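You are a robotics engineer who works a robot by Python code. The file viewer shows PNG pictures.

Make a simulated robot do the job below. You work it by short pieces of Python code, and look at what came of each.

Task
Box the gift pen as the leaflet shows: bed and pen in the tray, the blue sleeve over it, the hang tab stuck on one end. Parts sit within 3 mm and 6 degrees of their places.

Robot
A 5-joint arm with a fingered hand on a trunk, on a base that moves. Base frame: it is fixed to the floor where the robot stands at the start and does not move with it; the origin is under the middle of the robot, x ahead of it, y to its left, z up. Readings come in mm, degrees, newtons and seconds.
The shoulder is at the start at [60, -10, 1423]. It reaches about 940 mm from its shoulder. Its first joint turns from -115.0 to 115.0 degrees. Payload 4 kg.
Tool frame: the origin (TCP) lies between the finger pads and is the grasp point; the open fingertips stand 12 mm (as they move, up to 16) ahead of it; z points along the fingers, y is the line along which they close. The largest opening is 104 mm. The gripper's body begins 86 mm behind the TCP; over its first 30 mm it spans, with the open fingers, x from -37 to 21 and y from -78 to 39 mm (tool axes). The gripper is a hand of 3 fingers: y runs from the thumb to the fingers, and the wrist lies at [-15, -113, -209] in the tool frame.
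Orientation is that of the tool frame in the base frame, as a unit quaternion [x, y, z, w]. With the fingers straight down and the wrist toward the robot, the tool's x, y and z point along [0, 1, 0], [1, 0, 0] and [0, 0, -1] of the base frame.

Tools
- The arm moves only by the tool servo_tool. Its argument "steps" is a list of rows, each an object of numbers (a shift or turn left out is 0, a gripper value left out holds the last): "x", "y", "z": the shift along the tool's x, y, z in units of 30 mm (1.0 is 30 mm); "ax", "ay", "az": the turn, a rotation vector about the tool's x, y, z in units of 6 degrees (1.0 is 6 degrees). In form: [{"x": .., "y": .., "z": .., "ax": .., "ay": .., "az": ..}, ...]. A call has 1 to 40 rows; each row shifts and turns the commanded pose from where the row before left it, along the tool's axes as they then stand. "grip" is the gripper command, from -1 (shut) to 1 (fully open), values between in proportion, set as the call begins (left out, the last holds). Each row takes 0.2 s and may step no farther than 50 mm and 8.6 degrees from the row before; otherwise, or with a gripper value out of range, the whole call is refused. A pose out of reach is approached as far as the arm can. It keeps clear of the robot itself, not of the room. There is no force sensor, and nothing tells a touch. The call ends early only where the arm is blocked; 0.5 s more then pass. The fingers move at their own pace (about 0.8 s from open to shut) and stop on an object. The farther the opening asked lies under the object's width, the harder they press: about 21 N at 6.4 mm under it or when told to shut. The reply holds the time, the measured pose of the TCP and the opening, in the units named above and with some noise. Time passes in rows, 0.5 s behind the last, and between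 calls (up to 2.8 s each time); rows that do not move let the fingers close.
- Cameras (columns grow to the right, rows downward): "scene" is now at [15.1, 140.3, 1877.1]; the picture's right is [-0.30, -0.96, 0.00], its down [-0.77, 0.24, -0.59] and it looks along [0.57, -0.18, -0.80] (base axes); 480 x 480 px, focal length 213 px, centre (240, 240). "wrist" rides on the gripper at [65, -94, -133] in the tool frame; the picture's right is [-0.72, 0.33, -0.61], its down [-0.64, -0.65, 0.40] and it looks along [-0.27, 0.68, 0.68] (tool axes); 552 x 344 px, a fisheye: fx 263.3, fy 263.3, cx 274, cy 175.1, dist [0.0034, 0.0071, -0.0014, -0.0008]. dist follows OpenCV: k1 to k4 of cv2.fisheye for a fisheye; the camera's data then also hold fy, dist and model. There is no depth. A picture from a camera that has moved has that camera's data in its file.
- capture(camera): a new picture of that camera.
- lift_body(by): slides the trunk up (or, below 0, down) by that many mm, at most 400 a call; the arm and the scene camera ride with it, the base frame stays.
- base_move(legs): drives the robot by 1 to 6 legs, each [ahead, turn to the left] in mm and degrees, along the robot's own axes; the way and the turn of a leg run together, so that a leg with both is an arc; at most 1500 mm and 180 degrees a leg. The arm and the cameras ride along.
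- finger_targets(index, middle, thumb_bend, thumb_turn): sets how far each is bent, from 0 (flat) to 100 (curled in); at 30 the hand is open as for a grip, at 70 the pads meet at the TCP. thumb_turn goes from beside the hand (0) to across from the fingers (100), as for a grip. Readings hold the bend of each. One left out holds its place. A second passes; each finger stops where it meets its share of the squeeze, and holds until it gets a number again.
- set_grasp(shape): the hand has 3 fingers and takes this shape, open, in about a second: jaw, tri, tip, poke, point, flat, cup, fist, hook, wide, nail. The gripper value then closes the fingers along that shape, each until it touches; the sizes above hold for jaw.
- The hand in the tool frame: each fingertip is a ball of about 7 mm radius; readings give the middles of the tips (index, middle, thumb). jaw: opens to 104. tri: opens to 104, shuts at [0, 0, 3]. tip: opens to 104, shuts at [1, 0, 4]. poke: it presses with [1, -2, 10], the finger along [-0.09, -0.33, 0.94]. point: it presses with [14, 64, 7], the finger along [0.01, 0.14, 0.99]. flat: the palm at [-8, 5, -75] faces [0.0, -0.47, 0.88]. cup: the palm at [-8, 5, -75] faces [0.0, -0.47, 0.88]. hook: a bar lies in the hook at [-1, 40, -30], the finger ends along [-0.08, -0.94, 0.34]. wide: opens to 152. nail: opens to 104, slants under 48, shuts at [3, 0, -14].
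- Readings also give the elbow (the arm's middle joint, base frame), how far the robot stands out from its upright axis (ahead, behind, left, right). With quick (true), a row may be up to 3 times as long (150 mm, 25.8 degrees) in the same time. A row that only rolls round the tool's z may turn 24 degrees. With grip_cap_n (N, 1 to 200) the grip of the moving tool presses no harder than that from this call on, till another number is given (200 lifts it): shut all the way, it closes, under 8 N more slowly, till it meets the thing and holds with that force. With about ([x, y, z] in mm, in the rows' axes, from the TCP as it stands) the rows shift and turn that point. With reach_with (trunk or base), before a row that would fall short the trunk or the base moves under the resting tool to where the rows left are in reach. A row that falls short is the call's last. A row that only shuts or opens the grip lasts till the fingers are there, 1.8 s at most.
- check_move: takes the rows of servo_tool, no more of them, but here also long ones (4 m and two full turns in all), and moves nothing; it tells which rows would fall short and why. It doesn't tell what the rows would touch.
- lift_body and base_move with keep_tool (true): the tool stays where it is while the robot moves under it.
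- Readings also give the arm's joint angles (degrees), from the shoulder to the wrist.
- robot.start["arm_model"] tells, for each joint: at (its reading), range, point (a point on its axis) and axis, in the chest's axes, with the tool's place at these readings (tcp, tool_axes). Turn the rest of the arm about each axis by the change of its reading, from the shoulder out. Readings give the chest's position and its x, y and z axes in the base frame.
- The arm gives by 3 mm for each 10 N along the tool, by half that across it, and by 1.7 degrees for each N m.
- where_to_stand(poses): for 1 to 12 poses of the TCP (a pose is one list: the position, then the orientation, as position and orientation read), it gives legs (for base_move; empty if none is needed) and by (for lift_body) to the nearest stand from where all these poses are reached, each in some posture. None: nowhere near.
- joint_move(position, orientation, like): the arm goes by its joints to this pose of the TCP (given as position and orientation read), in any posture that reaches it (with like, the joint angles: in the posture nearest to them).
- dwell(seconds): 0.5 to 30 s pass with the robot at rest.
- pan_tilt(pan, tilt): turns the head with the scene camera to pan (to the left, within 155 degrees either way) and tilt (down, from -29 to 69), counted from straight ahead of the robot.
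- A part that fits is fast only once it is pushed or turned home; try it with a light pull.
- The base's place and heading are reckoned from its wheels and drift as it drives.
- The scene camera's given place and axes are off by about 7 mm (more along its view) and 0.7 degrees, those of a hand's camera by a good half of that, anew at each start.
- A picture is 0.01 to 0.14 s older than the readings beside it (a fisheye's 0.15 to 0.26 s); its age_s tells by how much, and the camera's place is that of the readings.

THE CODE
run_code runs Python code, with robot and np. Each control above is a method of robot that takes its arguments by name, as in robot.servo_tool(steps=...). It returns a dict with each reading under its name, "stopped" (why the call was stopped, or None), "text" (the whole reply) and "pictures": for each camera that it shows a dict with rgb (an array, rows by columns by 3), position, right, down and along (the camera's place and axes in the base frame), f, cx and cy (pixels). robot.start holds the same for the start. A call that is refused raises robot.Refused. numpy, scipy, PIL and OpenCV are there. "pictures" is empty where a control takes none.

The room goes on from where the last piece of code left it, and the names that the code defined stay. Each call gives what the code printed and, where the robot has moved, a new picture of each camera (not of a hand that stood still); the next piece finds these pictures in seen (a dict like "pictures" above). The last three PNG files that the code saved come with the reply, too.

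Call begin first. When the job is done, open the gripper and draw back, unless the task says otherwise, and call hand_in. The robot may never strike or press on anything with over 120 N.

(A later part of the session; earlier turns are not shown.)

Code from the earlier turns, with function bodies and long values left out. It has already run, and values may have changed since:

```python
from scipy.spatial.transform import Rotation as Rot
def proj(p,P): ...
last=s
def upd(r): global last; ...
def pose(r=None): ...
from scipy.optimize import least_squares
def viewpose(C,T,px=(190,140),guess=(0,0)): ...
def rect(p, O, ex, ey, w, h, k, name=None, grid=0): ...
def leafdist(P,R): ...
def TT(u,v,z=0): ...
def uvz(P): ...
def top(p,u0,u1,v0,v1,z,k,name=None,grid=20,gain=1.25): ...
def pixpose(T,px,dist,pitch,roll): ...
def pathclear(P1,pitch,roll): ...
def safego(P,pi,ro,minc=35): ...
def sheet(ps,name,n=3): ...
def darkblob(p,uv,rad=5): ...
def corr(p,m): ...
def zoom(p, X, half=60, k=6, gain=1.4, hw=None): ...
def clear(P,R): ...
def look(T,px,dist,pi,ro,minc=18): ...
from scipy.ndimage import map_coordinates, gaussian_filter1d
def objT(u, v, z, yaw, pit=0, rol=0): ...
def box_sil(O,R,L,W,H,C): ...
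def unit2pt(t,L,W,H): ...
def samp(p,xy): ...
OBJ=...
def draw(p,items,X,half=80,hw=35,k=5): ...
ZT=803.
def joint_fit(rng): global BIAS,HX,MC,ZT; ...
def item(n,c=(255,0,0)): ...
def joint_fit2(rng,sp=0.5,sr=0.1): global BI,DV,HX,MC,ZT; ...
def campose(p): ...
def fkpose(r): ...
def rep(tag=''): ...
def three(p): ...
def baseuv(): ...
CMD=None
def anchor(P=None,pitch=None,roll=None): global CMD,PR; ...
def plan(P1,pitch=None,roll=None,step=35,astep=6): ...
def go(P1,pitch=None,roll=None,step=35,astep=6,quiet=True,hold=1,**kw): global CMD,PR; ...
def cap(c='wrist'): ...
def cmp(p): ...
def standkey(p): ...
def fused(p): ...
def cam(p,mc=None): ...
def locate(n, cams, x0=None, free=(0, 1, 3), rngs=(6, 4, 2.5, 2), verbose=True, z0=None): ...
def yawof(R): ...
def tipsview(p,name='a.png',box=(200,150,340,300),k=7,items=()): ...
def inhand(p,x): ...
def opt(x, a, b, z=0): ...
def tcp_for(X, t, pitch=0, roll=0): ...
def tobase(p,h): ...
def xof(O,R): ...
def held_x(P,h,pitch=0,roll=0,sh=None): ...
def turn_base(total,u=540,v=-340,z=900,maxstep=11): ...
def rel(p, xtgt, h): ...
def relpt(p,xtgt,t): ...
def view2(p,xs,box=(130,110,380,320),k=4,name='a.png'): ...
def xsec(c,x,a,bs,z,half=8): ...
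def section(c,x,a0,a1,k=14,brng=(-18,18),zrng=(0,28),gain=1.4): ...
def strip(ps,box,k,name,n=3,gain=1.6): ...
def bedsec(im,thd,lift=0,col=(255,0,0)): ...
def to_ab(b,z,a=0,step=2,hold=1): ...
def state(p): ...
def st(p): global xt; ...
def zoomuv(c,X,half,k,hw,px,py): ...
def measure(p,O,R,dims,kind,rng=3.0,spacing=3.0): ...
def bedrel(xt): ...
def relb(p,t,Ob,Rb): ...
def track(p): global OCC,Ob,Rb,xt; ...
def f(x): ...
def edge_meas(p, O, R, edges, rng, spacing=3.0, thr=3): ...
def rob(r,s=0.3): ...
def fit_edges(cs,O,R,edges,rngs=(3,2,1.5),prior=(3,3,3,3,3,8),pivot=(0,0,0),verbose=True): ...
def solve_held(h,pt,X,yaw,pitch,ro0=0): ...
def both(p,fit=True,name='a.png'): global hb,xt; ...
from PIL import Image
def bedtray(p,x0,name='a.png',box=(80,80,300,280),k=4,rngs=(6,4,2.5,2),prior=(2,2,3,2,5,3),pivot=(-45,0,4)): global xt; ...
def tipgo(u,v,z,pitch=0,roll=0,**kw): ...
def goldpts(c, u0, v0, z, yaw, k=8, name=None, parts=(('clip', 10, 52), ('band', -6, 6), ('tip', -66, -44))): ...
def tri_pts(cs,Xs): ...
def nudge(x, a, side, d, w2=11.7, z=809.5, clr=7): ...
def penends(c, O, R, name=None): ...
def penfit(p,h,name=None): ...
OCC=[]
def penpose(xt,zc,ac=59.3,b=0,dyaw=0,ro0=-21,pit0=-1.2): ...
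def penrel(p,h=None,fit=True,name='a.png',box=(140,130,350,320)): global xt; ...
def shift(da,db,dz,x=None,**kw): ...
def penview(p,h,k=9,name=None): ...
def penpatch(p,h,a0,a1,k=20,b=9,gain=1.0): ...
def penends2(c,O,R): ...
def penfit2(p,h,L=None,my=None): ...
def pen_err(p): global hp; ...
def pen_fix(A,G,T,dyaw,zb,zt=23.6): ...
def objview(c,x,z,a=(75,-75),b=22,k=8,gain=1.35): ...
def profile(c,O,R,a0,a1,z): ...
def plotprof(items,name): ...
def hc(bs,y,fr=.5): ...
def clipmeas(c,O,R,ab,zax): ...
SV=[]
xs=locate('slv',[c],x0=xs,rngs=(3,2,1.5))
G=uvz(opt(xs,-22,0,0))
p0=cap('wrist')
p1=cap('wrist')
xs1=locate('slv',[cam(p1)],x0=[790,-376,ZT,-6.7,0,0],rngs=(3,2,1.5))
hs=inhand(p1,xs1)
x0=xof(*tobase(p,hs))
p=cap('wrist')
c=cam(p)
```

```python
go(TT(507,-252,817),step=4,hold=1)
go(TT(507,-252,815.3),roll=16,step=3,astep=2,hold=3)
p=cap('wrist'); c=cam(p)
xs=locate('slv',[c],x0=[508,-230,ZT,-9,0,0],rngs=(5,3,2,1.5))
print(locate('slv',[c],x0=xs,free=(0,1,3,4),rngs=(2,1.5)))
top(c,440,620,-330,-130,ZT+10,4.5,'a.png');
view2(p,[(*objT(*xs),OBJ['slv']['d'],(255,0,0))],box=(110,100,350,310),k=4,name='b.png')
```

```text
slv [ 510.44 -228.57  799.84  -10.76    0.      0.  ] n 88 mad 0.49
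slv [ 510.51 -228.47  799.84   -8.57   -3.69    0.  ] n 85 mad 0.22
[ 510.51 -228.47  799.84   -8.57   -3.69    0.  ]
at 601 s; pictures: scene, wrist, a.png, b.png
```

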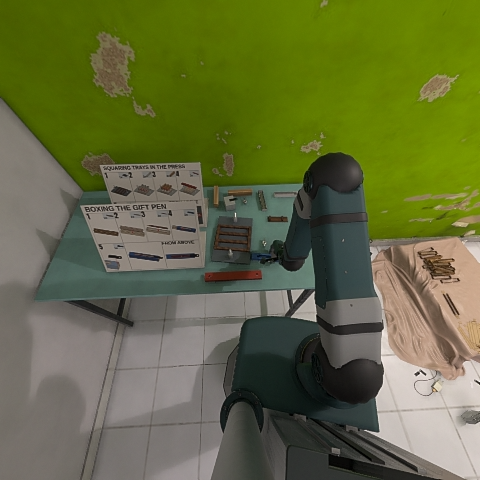

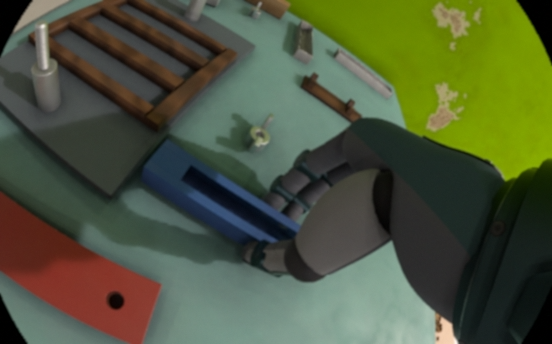

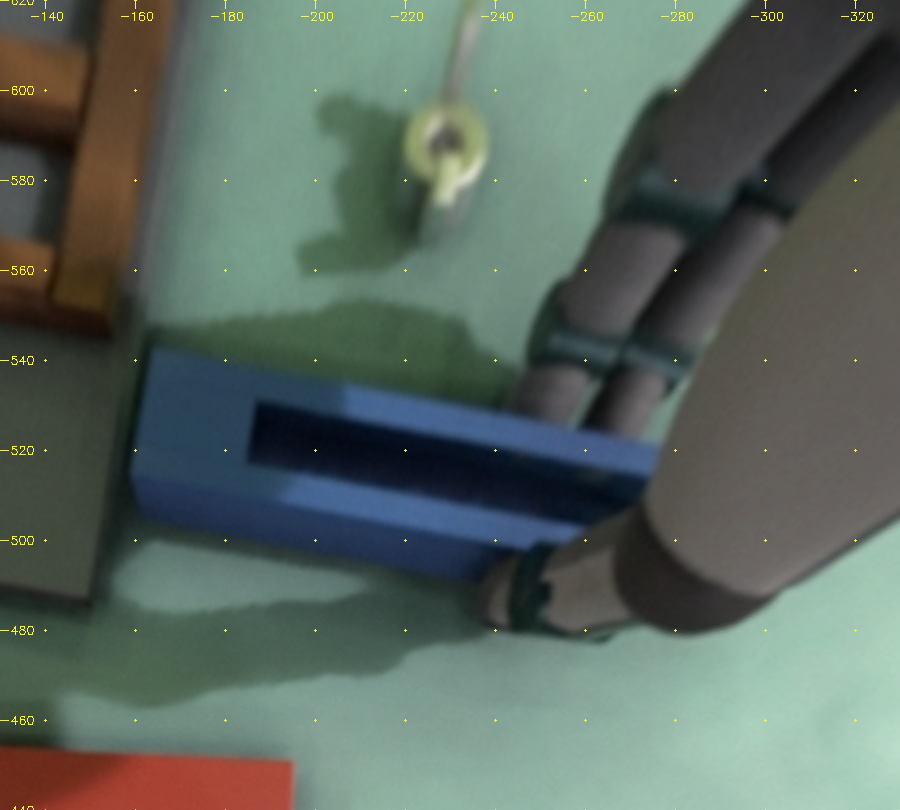

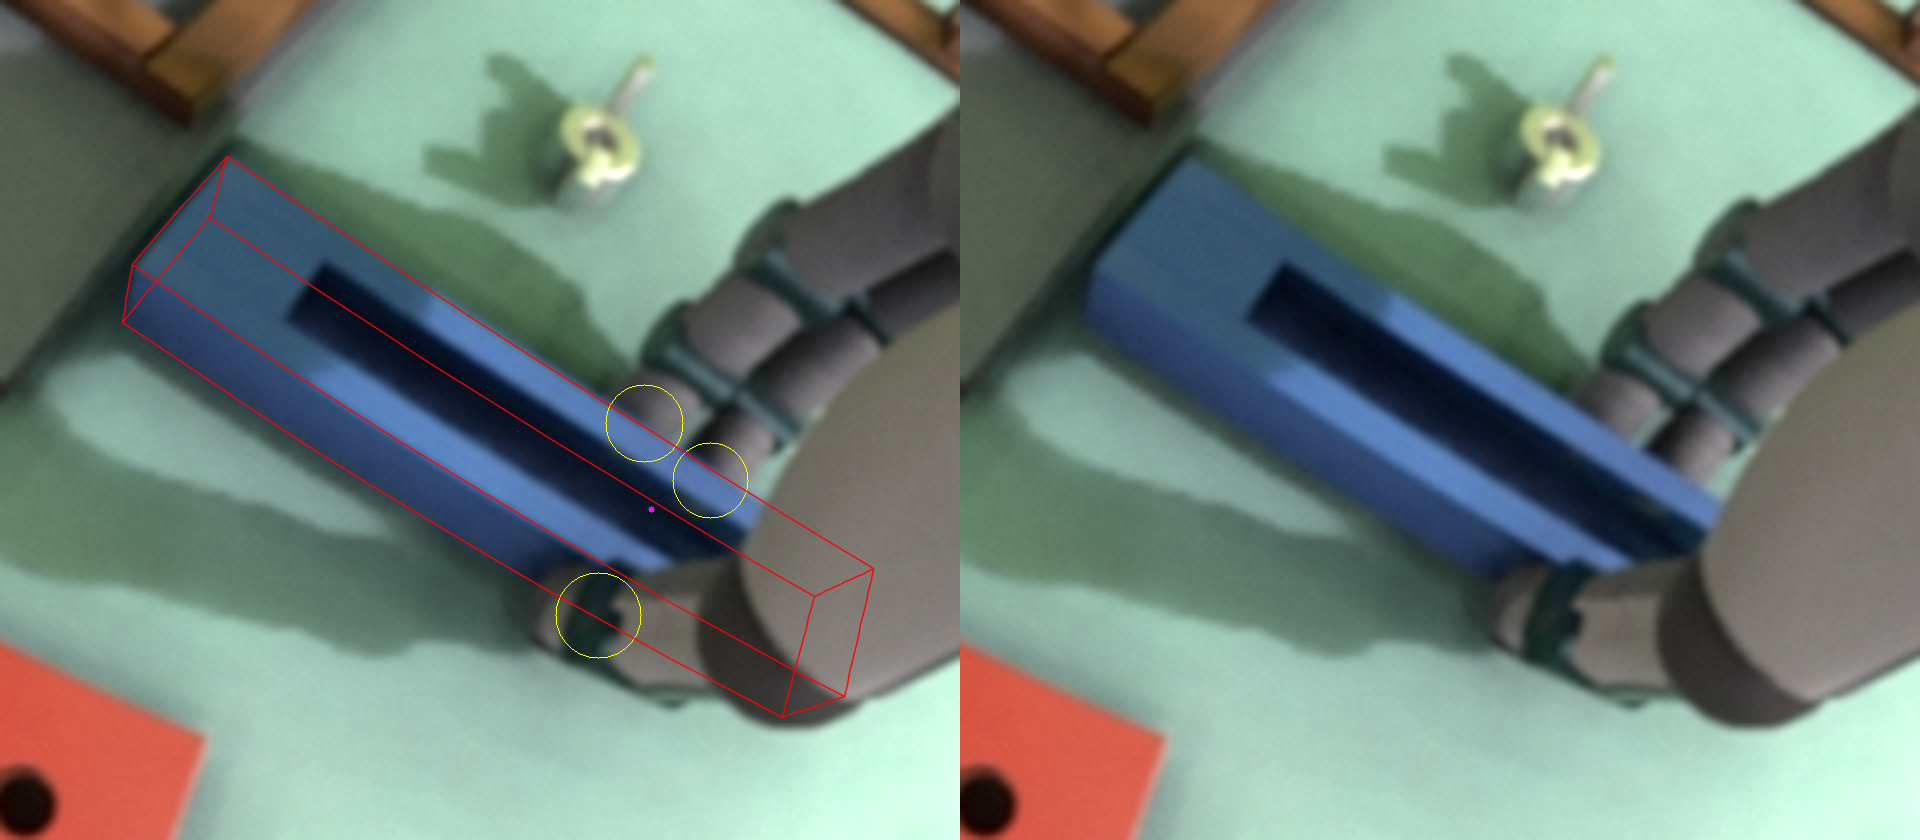

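```python
upd(robot.servo_tool(steps=[{}]*3,grip=-0.15,grip_cap_n=20))
go(CMD[0]+[0,0,40],step=12)
go(TT(560,-300,880),pitch=12,roll=0,step=25,hold=4)
p=cap('wrist'); c=cam(p)
xs=locate('slv',[c],x0=[509,-229,ZT,-9,0,0],rngs=(5,3,2,1.5))
top(c,440,620,-330,-130,ZT+8,4.5,'a.png');
go(TT(600,-420,872),pitch=12,roll=0,step=25,hold=4)
p=cap('wrist'); c=cam(p)
xt=locate('tray',[c],x0=[569,-356,ZT,0,0,0])
Image.fromarray(objview(c,xt,10)).save('b.png')
_=clipmeas(c,*objT(*xt),3.7,8.3)
```

```text
slv [ 508.14 -228.93  799.84  -10.82    0.      0.  ] n 127 mad 0.47
tray [ 568.15 -356.75  799.84    1.68    0.      0.  ] n 106 mad 0.33
cam in obj [ 23.43  -9.41 220.42]
clip [2.55 4.1 ] band [0.58 9.65] red near [1.73 6.15] red cap [1.05 7.9 ] barrel [2.  5.4] cone [0.3 7.6]
at 608 s; pictures: scene, wrist, a.png, b.png
```

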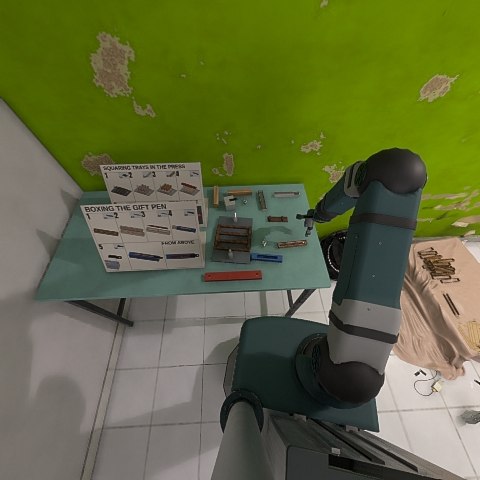

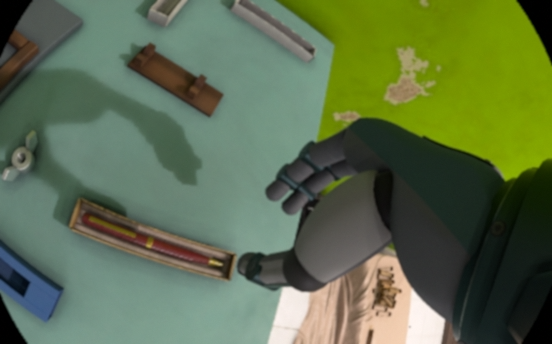

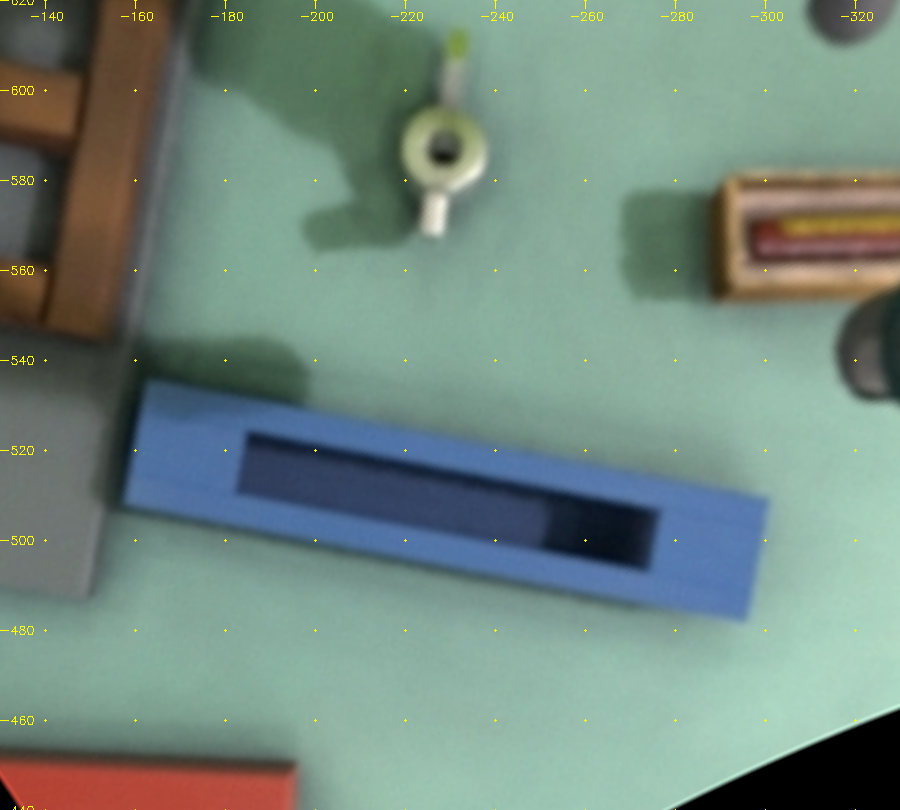

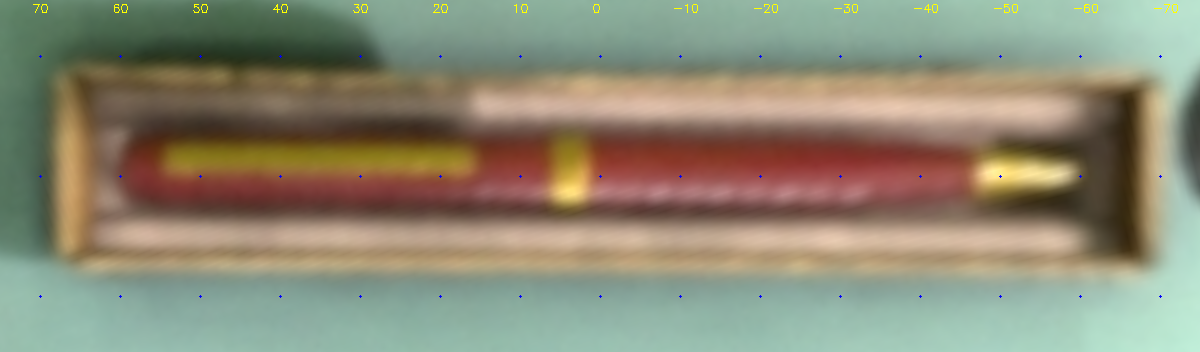

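```python
G=uvz(opt(xt,-3,0,0)); print(G)
go(TT(G[0]+1,G[1],860),pitch=-2,step=25,grip=-0.1,grip_cap_n=20,hold=1)
go(TT(G[0]+1,G[1],835),step=12,hold=3)
p=cap('wrist'); c=cam(p)
xt=locate('tray',[c],x0=xt,rngs=(3,2,1.5))
G=uvz(opt(xt,-3,0,0)); print(G,uvz(fused(p)[0]),yawof(fused(p)[1]))
go(TT(G[0]+1,G[1],814.6),step=7,hold=3)
p0=cap('wrist')
upd(robot.servo_tool(steps=[{}]*6,grip=-1,grip_cap_n=5))
upd(robot.servo_tool(steps=[{}]*4))
p1=cap('wrist'); print(last['fingertips'],last['finger_gap'],uvz(fused(p1)[0]))
Image.fromarray(np.vstack([top(cam(q),530,610,-440,-270,ZT+15,6) for q in (p0,p1)])).save('a.png')
```

```text
[ 568.23 -359.75  799.84]
tray [ 568.96 -359.18  799.84    1.32    0.      0.  ] n 75 mad 0.20
[ 569.03 -362.18  799.84] [ 569.21 -360.09  834.32] -12.130985370771102
[[5.9, 13.8, 4.1], [-11.1, 17.8, 3.2], [-0.2, -20.4, 3.3]] 20.4 [ 570.45 -361.14  814.16]
at 615 s; pictures: scene, wrist, a.png
```

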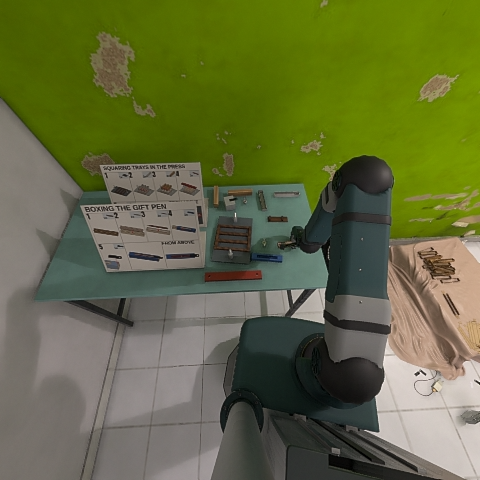

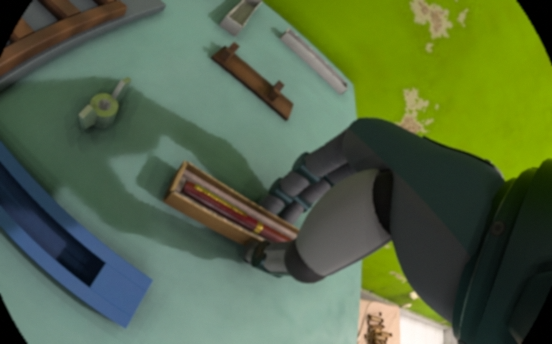

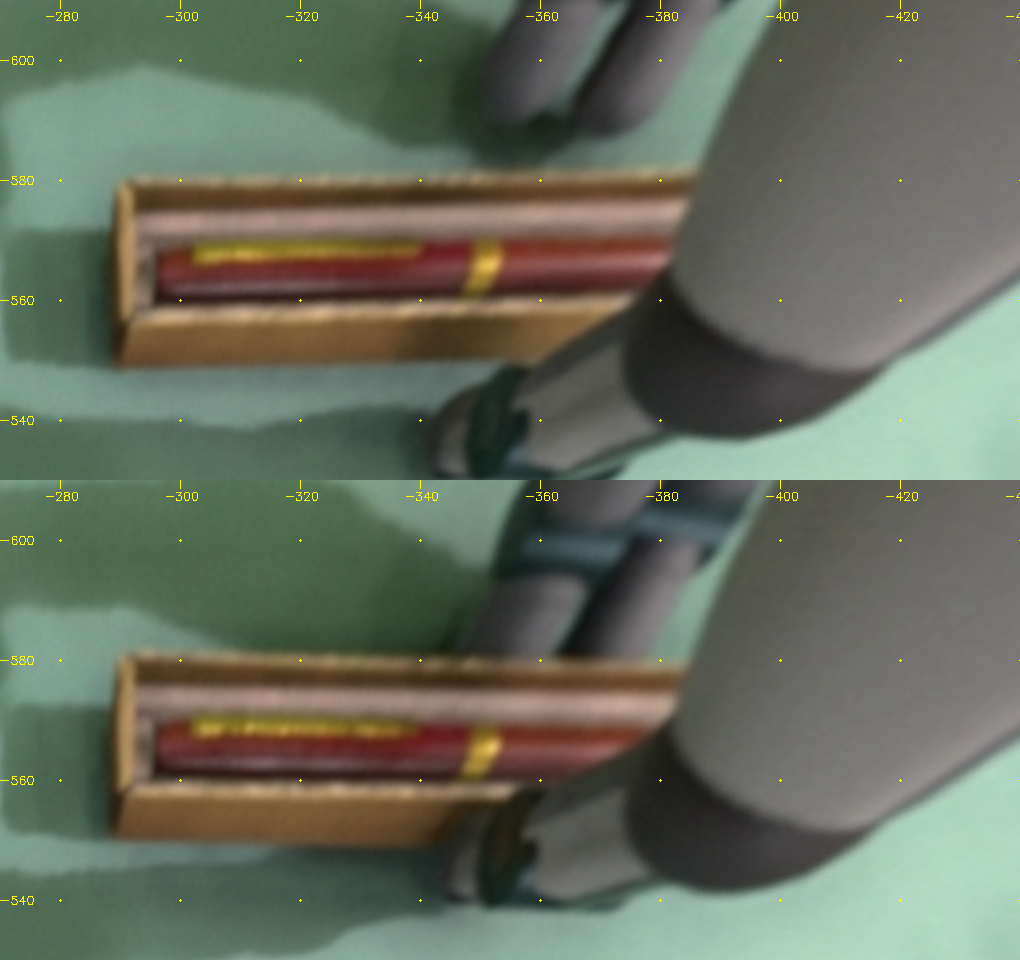

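```python
upd(robot.servo_tool(steps=[{}]*3,grip=0.0,grip_cap_n=12))
go(CMD[0]+[0,0,22],step=11,hold=3)
p=cap('wrist'); c=cam(p); xt=locate('tray',[c],x0=[568,-358,ZT,-1.5,0,0],rngs=(4,3,2,1.5)); print(last['fingertips'])
A=opt(xt,48,0,0); A[2]=838
go(A,step=20); A[2]=815; go(A,step=10,hold=2)
yth=-last['fingertips'][2][1]-7.6-11.7; print('free',yth)
shift(0,yth+13.0,0,step=2.5,hold=3); shift(0,-(yth+13.0)+9,0,step=6); go(CMD[0]+[0,0,24],step=12)
G=uvz(opt(xt,-3,5,0)); go(TT(G[0],G[1],838),step=20,hold=3)
p=cap('wrist'); c=cam(p); xt=locate('tray',[c],x0=[xt[0]+4,xt[1],ZT,-10.5,0,0],rngs=(6,4,3,2,1.5))
print(yawof(fused(p)[1]))
view2(p,[(*objT(*xt),OBJ['tray']['d'],(0,0,255))],box=(130,130,350,320),k=4)
```

```text
tray [ 568.13 -358.59  799.84   -0.95    0.      0.  ] n 80 mad 0.21
[[6.7, 32.9, 4.8], [-10.9, 33.5, 3.5], [0.0, -35.5, 2.9]]
free 16.2
tray [ 577.46 -359.54  799.84   -7.51    0.      0.  ] n 78 mad 0.21
-12.306041643721597
at 626 s; pictures: scene, wrist, a.png
```

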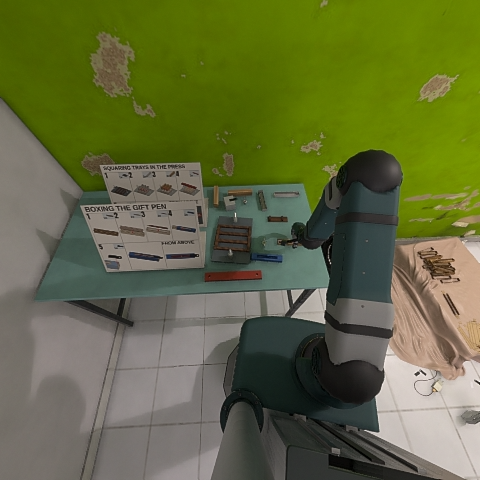

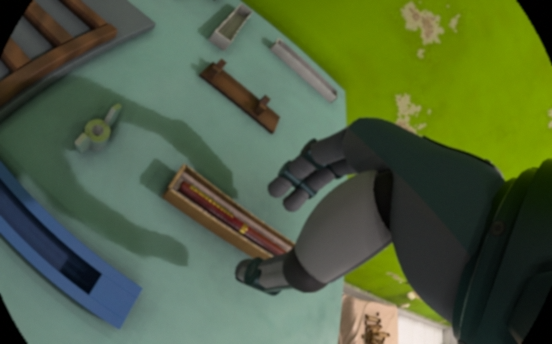

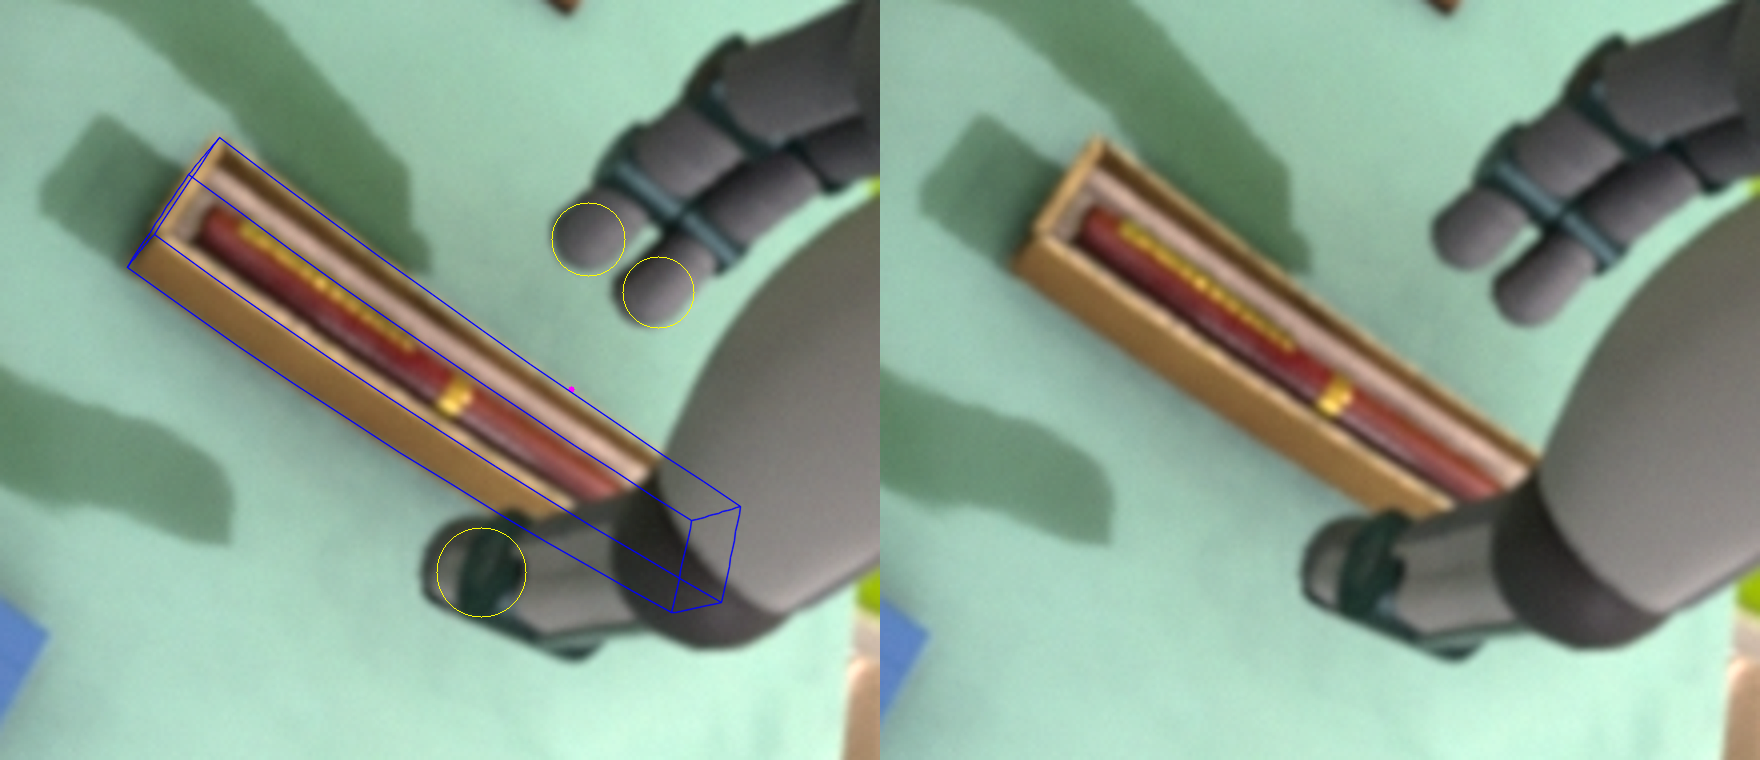

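```python
G=uvz(opt(xt,-3,1.3,0))
go(TT(G[0],G[1],826),step=10,grip=-0.25,grip_cap_n=12,hold=1)
go(TT(G[0],G[1],814.6),step=6,hold=3)
upd(robot.servo_tool(steps=[{}]*6,grip=-1,grip_cap_n=6))
upd(robot.servo_tool(steps=[{}]*4))
p1=cap('wrist'); c=cam(p1); print(last['fingertips'],last['finger_gap'],uvz(fused(p1)[0]))
xt=locate('tray',[c],x0=[xt[0],xt[1],ZT,xt[3]-1.5,0,0],rngs=(4,3,2,1.5))
ht=inhand(p1,xt); ht0=ht; print(ht); ptr0=p1
go(CMD[0]+[0,0,8],step=3,hold=4)
p2=cap('wrist'); c=cam(p2); x0=xof(*tobase(p2,ht)); print(x0)
print(locate('tray',[c],x0=x0,free=(0,1,3),rngs=(2,1.5)))
box=(140,130,330,290)
Image.fromarray(np.hstack([tipsview(q,None,box,5,items=[(*tobase(q,ht),OBJ['tray']['d'],(0,0,255))]) for q in (p1,p2)])).save('a.png')
```

```text
[[6.1, 14.3, 3.7], [-10.8, 15.1, 3.5], [-0.3, -20.9, 2.8]] 20.3 [ 577.92 -361.77  815.08]
tray [ 576.28 -357.17  799.84  -10.01    0.      0.  ] n 45 mad 0.19
(array([ 4.15, -3.09, 15.14]), array([[ 1.  , -0.04, -0.  ],
       [-0.04, -1.  ,  0.03],
       [-0.  , -0.03, -1.  ]]))
[ 576.77 -357.8   807.15  -10.07    0.05   -0.03]
tray [ 575.96 -358.35  807.15   -8.61    0.05   -0.03] n 58 mad 0.22
[ 575.96 -358.35  807.15   -8.61    0.05   -0.03]
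at 633 s; pictures: scene, wrist, a.png
```

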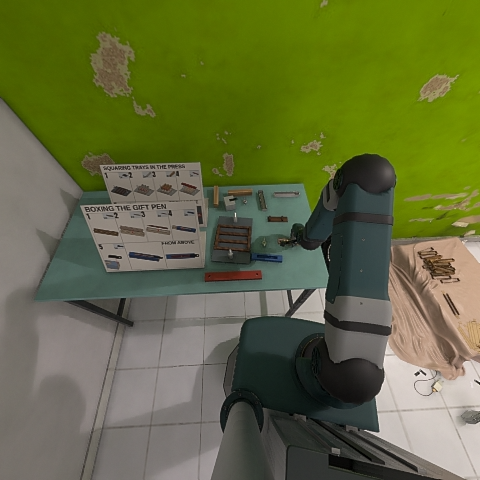

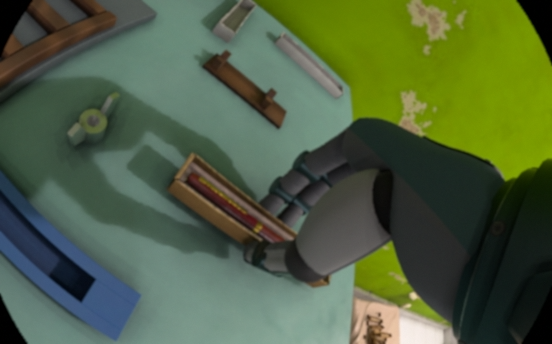

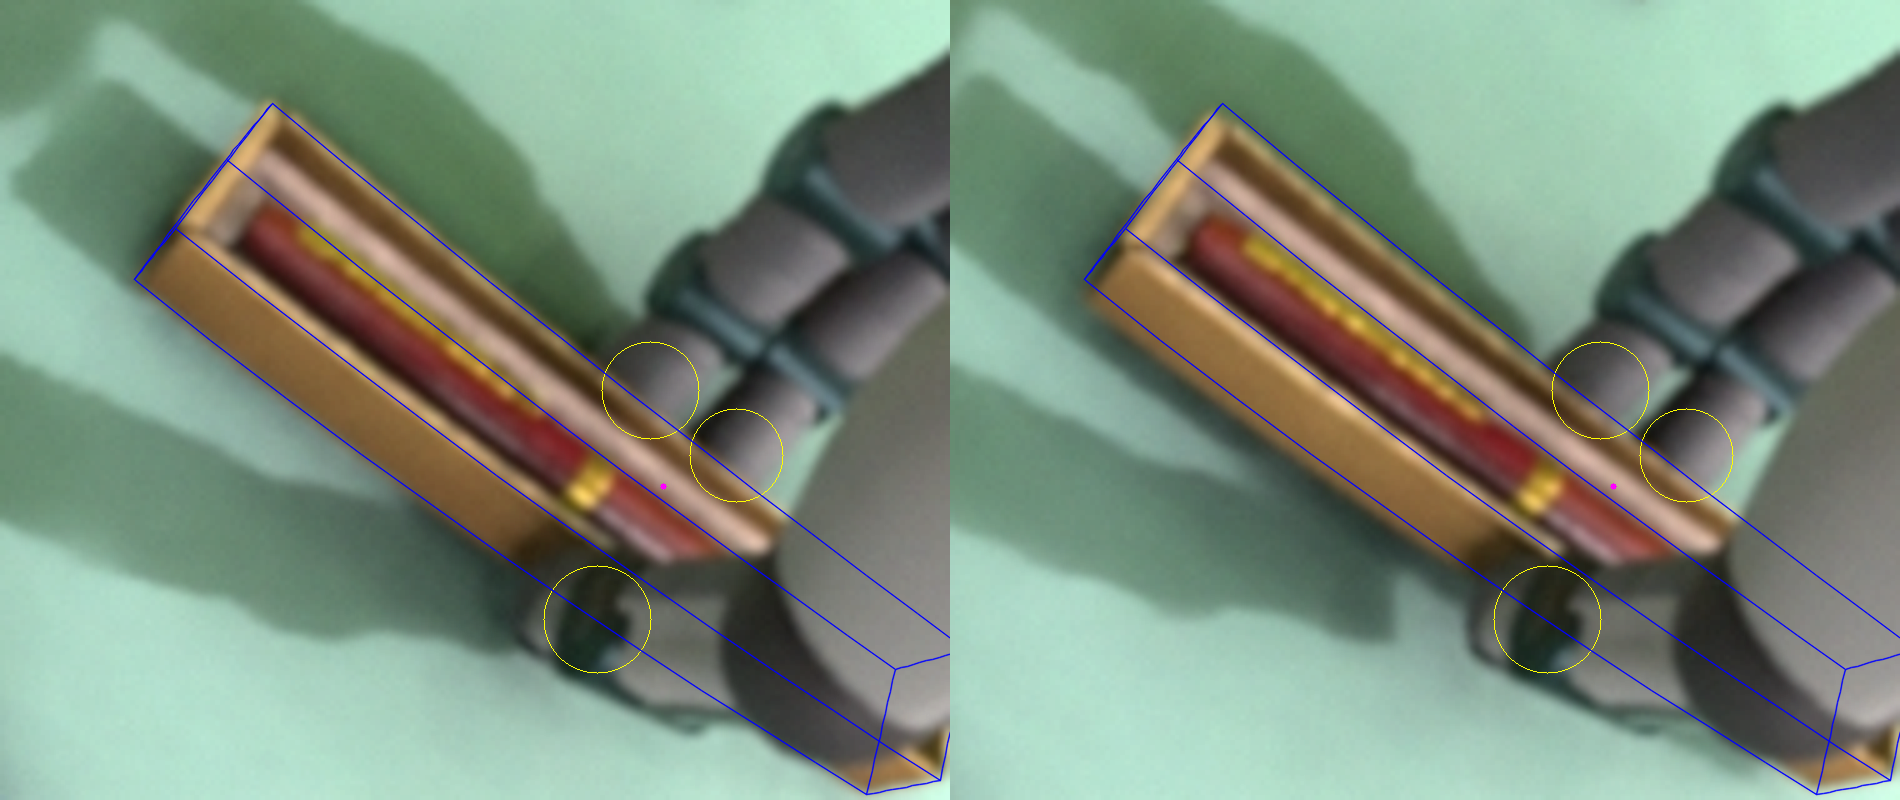

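```python
Image.fromarray(np.vstack([top(cam(q),540,620,-440,-240,ZT,7,gain=1.5) for q in (p1,p2)])).save('a.png')
```

```text
at 633 s; pictures: a.png
```

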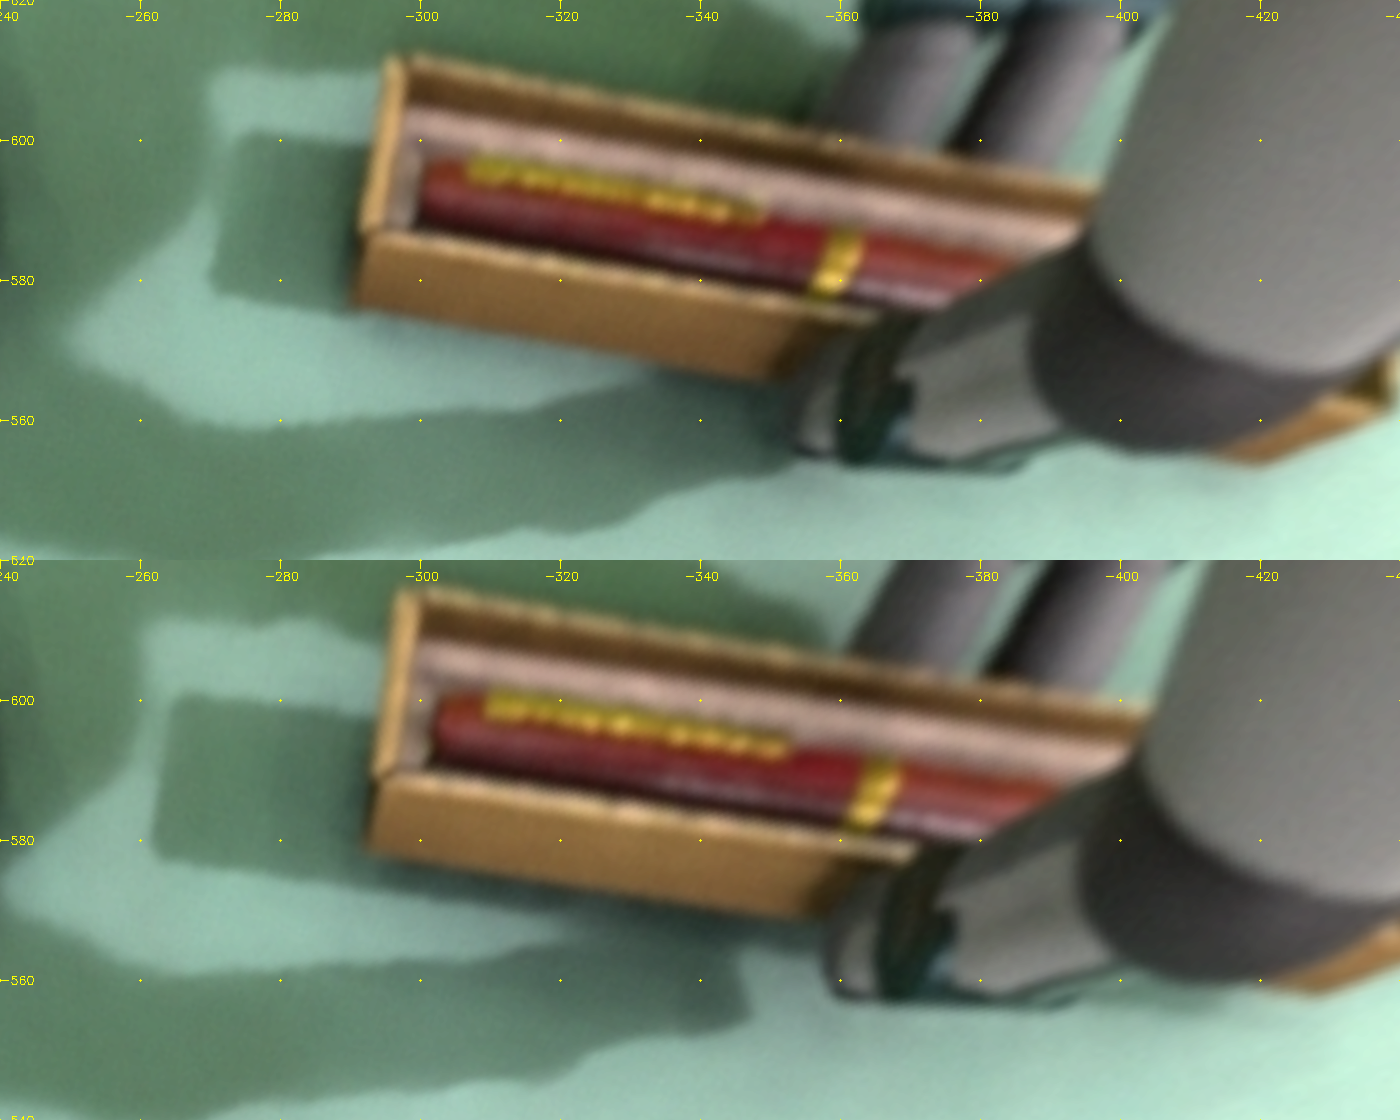

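```python
LT,WT,HT=66.7,11.7,15.2
LIGHT=TT(570-0.08*1330,-290-1.284*1330,ZT+1330)
def shad(X,z=None):
    z=ZT if z is None else z
    return LIGHT+(X-LIGHT)*((z-LIGHT[2])/(X[...,2]-LIGHT[2]))[...,None]
RG=(1,-1,0); DK=(-.4,-.4,-.2)
EDG=[((62,WT,0),(18,WT,0),(0,0,-1),RG,0),((62,-WT,HT),(18,-WT,HT),(0,-1,0),RG,0),((LT,-9,HT),(LT,9,HT),(1,0,0),RG,0),
     ((LT,WT,2),(LT,WT,13),(1,0,0),RG,0),((-LT,WT,2),(-LT,WT,14),(-1,0,0),RG,0),((-65.5,WT,0),(-62,WT,0),(0,0,-1),RG,0),
     ((58,WT-1,HT),(18,WT-1,HT),(0,-1,0),(.5,.5,0),0),
     ((LT,-9,HT),(LT,9,HT),(1,0,0),DK,1),((LT,WT,5),(LT,WT,13),(0,1,0),DK,1),((64,-WT,HT),(56,-WT,HT),(0,-1,0),DK,1)]
def emeas(c,O,R,e,rng,spacing=2.0,thr=1.5):
    A,B,outw,cw,sh=e; A=np.array(A,float);B=np.array(B,float); g_=(lambda X:shad(X)) if sh else (lambda X:X)
    ln=np.linalg.norm(proj(c,g_(O+R@A))-proj(c,g_(O+R@B))); n=max(2,int(ln/spacing)); ts=(np.arange(n)+.5)/n
    T=A+ts[:,None]*(B-A); X=O+T@R.T; ev=R@(B-A); ev/=np.linalg.norm(ev)
    xy=proj(c,g_(X)); tg=proj(c,g_(X+0.3*ev))-xy; tg/=np.linalg.norm(tg,axis=1)[:,None]; nr=np.stack([tg[:,1],-tg[:,0]],1)
    nr*=np.sign(np.sum((proj(c,g_(X+0.3*(R@np.array(outw,float))))-xy)*nr,1))[:,None]
    ss=np.arange(-rng-3,rng+3.01,0.25)
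    G=xy[:,None,None,:]+ss[None,:,None,None]*nr[:,None,None,:]+np.array([-1,0,1.])[None,None,:,None]*tg[:,None,None,:]
    g=-gaussian_filter1d(samp(c,G).mean(2)@np.array(cw,float),2,axis=1,order=1)*4; out=[]
    for i in range(n):
        m=np.abs(ss)<=rng; j=np.argmax(np.where(m,g[i]*np.exp(-ss**2/(2*(1.5*rng)**2)),-1))
        if g[i,j]<thr or abs(ss[j])>=rng-.01: continue
        w=np.clip(g[i]-0.6*g[i,j],0,None)*(np.abs(ss-ss[j])<2); out.append((T[i],xy[i]+(w*ss).sum()/w.sum()*nr[i],nr[i]))
    return [np.array(a) for a in zip(*out)]
def eres(c,O,R,e,m):
    X=O+m[0]@R.T; X=shad(X) if e[4] else X
    return np.sum((proj(c,X)-m[1])*m[2],1)
c=cam(ptr0); O,R=tobase(ptr0,ht0); EB=[]
for e in EDG:
    m=emeas(c,O,R,e,3); r=eres(c,O,R,e,m) if len(m) else np.array([0.]); EB.append(np.median(r)); print(len(r),np.round(np.median(r),2),np.round(r.std(),2))
def heldfit(p,h,use=range(10),rngs=(4,2.5,2),prior=(1,1,.5,3,3,1.5),wts={8:.4,9:.4},verbose=True):
    c=cam(p); O,R=tobase(p,h); y=np.zeros(6); piv=np.array([-3,0,10.])
    def pz(y): R2=R@Rot.from_rotvec(np.radians(y[3:])[::-1]).as_matrix(); return O+R@(piv+y[:3])-R2@piv,R2
    for rng in rngs:
        M=[(k,emeas(c,*pz(y),EDG[k],rng)) for k in use]; M=[(k,m) for k,m in M if len(m)]
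        f=lambda y:np.r_[np.concatenate([rob(eres(c,*pz(y),EDG[k],m)-EB[k])*wts.get(k,1)*3/np.sqrt(max(len(m[0]),4))/.5 for k,m in M]),y/np.array(prior)]
        y=least_squares(f,y).x
    O2,R2=pz(y)
    if verbose: print('dy',y,{k:round(float(np.median(eres(c,O2,R2,EDG[k],m)-EB[k])),2) for k,m in M})
    P,Rh=fused(p); return (Rh.T@(O2-P),Rh.T@R2)
h_=heldfit(p2,ht0); print(xof(*tobase(p2,h_)))
h_b=heldfit(p2,ht0,use=range(7)); print(xof(*tobase(p2,h_b)))
ht=h_
```

```text
34 -0.34 0.13
33 -0.68 0.29
12 -0.85 0.12
4 0.35 0.3
5 0.4 0.05
2 -0.05 0.12
33 -1.58 0.06
12 0.02 0.59
8 -0.8 0.59
6 -1.28 0.1
dy [-0.42  0.59 -0.06  1.46 -0.1   0.53] {0: -0.23, 1: -0.07, 2: -0.17, 3: 0.24, 4: -0.01, 5: 0.13, 6: 0.0, 7: -0.03, 8: 1.17, 9: -0.58}
[ 575.95 -358.07  807.1    -8.61   -0.05    0.5 ]
dy [-0.4   0.78  0.19  1.65 -0.36  0.64] {0: -0.11, 1: -0.03, 2: -0.21, 3: 0.2, 4: -0.04, 5: 0.14, 6: -0.03}
[ 575.75 -357.96  807.36   -8.42   -0.32    0.6 ]
at 633 s; pictures: none, as the robot has not moved
```

```python
NOSE=np.array([LT,0,0.])
def traypose(X,ro,pt=NOSE,rol=0):
    t=ht[0]+ht[1]@pt
    o=least_squares(lambda q:[held_x(tcp_for(X,t,q[0],ro),ht,q[0],ro)[5]-rol],[-2.]); return tcp_for(X,t,o.x[0],ro),o.x[0]
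LS=OBJ['slv']['d'][0]/2; print(OBJ['slv']['d'])
def trayrel(p,use=range(7),name='a.png',box=(60,60,330,290),k=3.4,fit=True):
    global xs,ht,OCC
    c=cam(p)
    if fit: ht=heldfit(p,ht,use=use,rngs=(2.5,2),prior=(.6,.6,.25,1.5,1,.6))
    O,R=tobase(p,ht); OCC=[(O,R,OBJ['tray']['d'])]
    xs=locate('slv',[c],x0=xs,rngs=(4,3,2,1.5)); OCC=[]
    Os,Rs=objT(*xs); f=lambda q:(Rs.T@(O+R@np.array(q,float)-Os))*[1,-1,1]+[LS,0,0]
    C={'far top':f((LT,-WT,HT)),'far bot':f((LT,-WT,0)),'near top':f((LT,WT,HT)),'near bot':f((LT,WT,0))}
    print(C,'ang',Rot.from_matrix(Rs.T@R).as_euler('ZYX',degrees=True))
    if name: view2(p,[(Os,Rs,OBJ['slv']['d'],(255,0,0)),(O,R,OBJ['tray']['d'],(0,0,255))],box=box,k=int(round(k)),name=name)
    return C
P,pi=traypose(opt(xs,-LS-30,-0.6,10),-10)
print(uvz(P),pi,held_x(P,ht,pi,-10)); print(robot.check_move(steps=plan(P,pi,-10,step=12))['text'][:200])
go(P+[0,0,0],pitch=pi,roll=-10,step=8,astep=1.5,hold=1)
P,pi=traypose(opt(xs,-LS-30,-0.6,3.5),-10); go(P,pitch=pi,step=3,hold=4)
p=cap('wrist'); C=trayrel(p,use=range(10)); pA=p
```

```text
[134.72  26.7   18.25]
[ 484.1  -392.76  832.91] -3.311302301019238 [ 481.44 -390.27  817.25   -6.8     6.38   -0.  ]
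every row is in reach
fingertips at the last pose, as now bent (base frame): [[627.0, -88.0, 829.0], [634.0, -104.0, 831.0], [596.0, -106.0, 829.0]]
dy [ 0.46 -0.13  0.03 -1.1  -0.04 -0.05] {0: -0.15, 1: 0.05, 2: 0.01, 3: -0.08, 4: -0.04, 5: 0.18, 6: -0.06, 7: -0.07, 8: 0.67, 9: -0.52}
slv [ 507.68 -230.18  799.84  -10.77    0.      0.  ] n 103 mad 0.09
{'far top': array([-26.11,  12.21,  17.63]), 'far bot': array([-27.79,  12.36,   2.53]), 'near top': array([-27.23, -11.16,  17.53]), 'near bot': array([-28.91, -11.02,   2.43])} ang [ 2.72  6.34 -0.24]
at 638 s; pictures: scene, wrist, a.png
```

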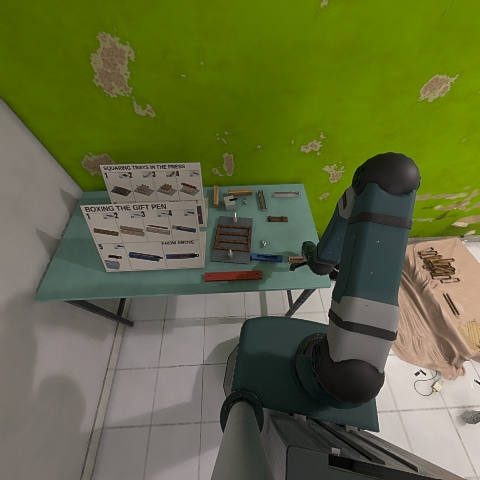

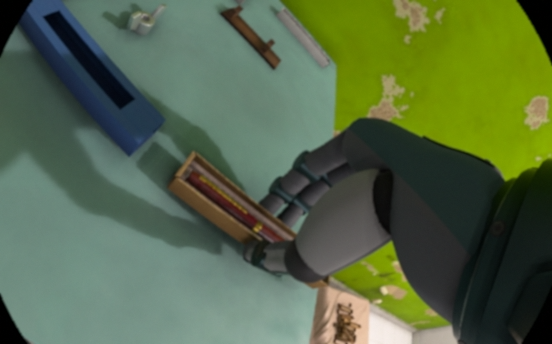

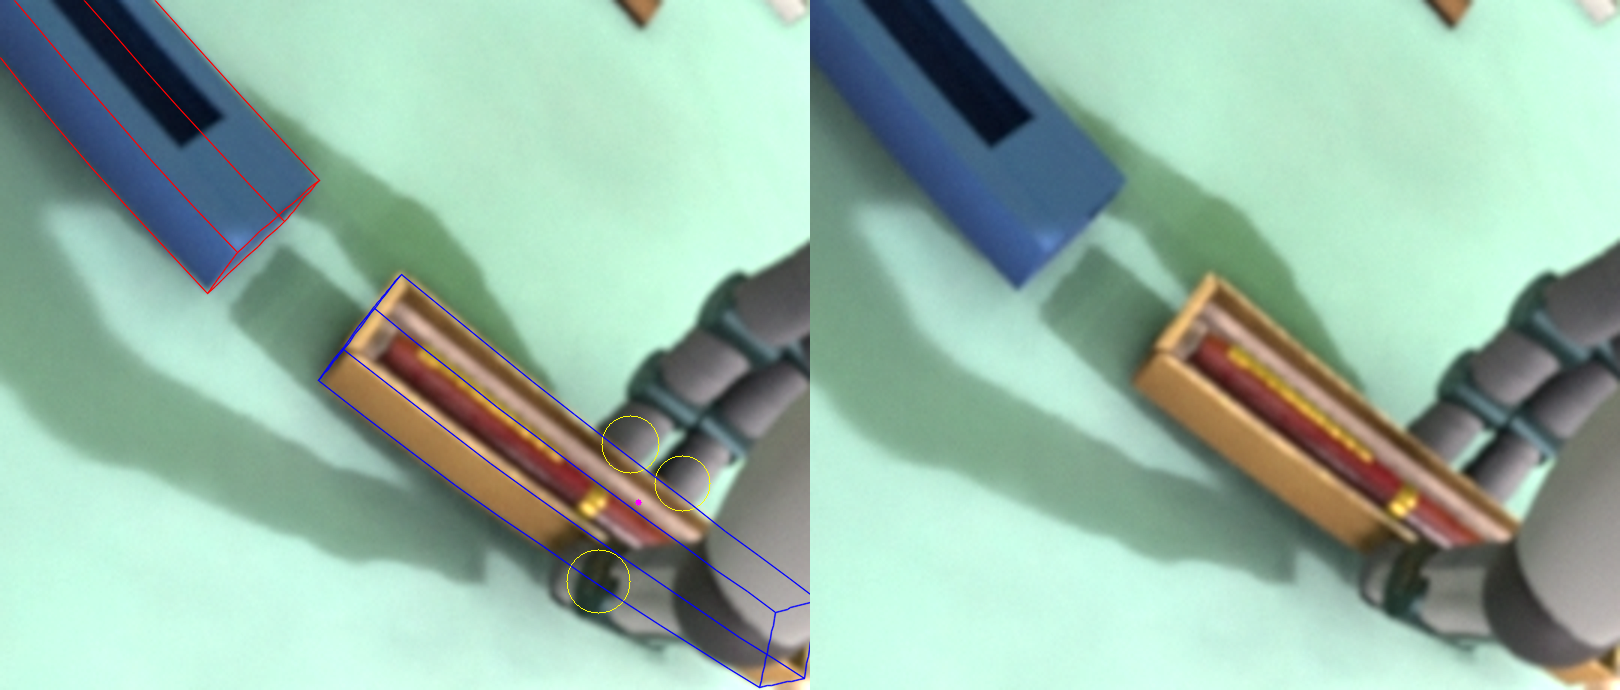

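```python
def nosemove(da,db,dz,ro=None,step=4,hold=4,drol=0,astep=1.5):
    t=ht[0]+ht[1]@NOSE; X=CMD[0]+CMD[1]@t+opt(xs,da,db,dz)-opt(xs,0,0,0); ro=PR[1] if ro is None else ro
    r0=xof(CMD[0]+CMD[1]@ht[0],CMD[1]@ht[1])[5]
    P,pi=traypose(X,ro,rol=r0+drol); return go(P,pitch=pi,roll=ro,step=step,astep=astep,hold=hold)
nosemove(23.5,-1.0,-0.3)
p=cap('wrist'); C=trayrel(p,box=(110,90,290,260),k=5); pB=p
```

```text
dy [-0.52 -0.    0.04  0.43  0.11  0.28] {0: -0.1, 1: 0.04, 2: 0.18, 3: -0.15, 4: -0.03, 5: 0.21, 6: -0.07}
slv [ 508.01 -230.08  799.84  -10.8     0.      0.  ] n 124 mad 0.13
{'far top': array([-3.68, 10.57, 17.05]), 'far bot': array([-5.42, 10.74,  1.95]), 'near top': array([ -6.32, -12.68,  17.1 ]), 'near bot': array([ -8.06, -12.51,   2.  ])} ang [6.48 6.59 0.11]
at 640 s; pictures: scene, wrist, a.png
```

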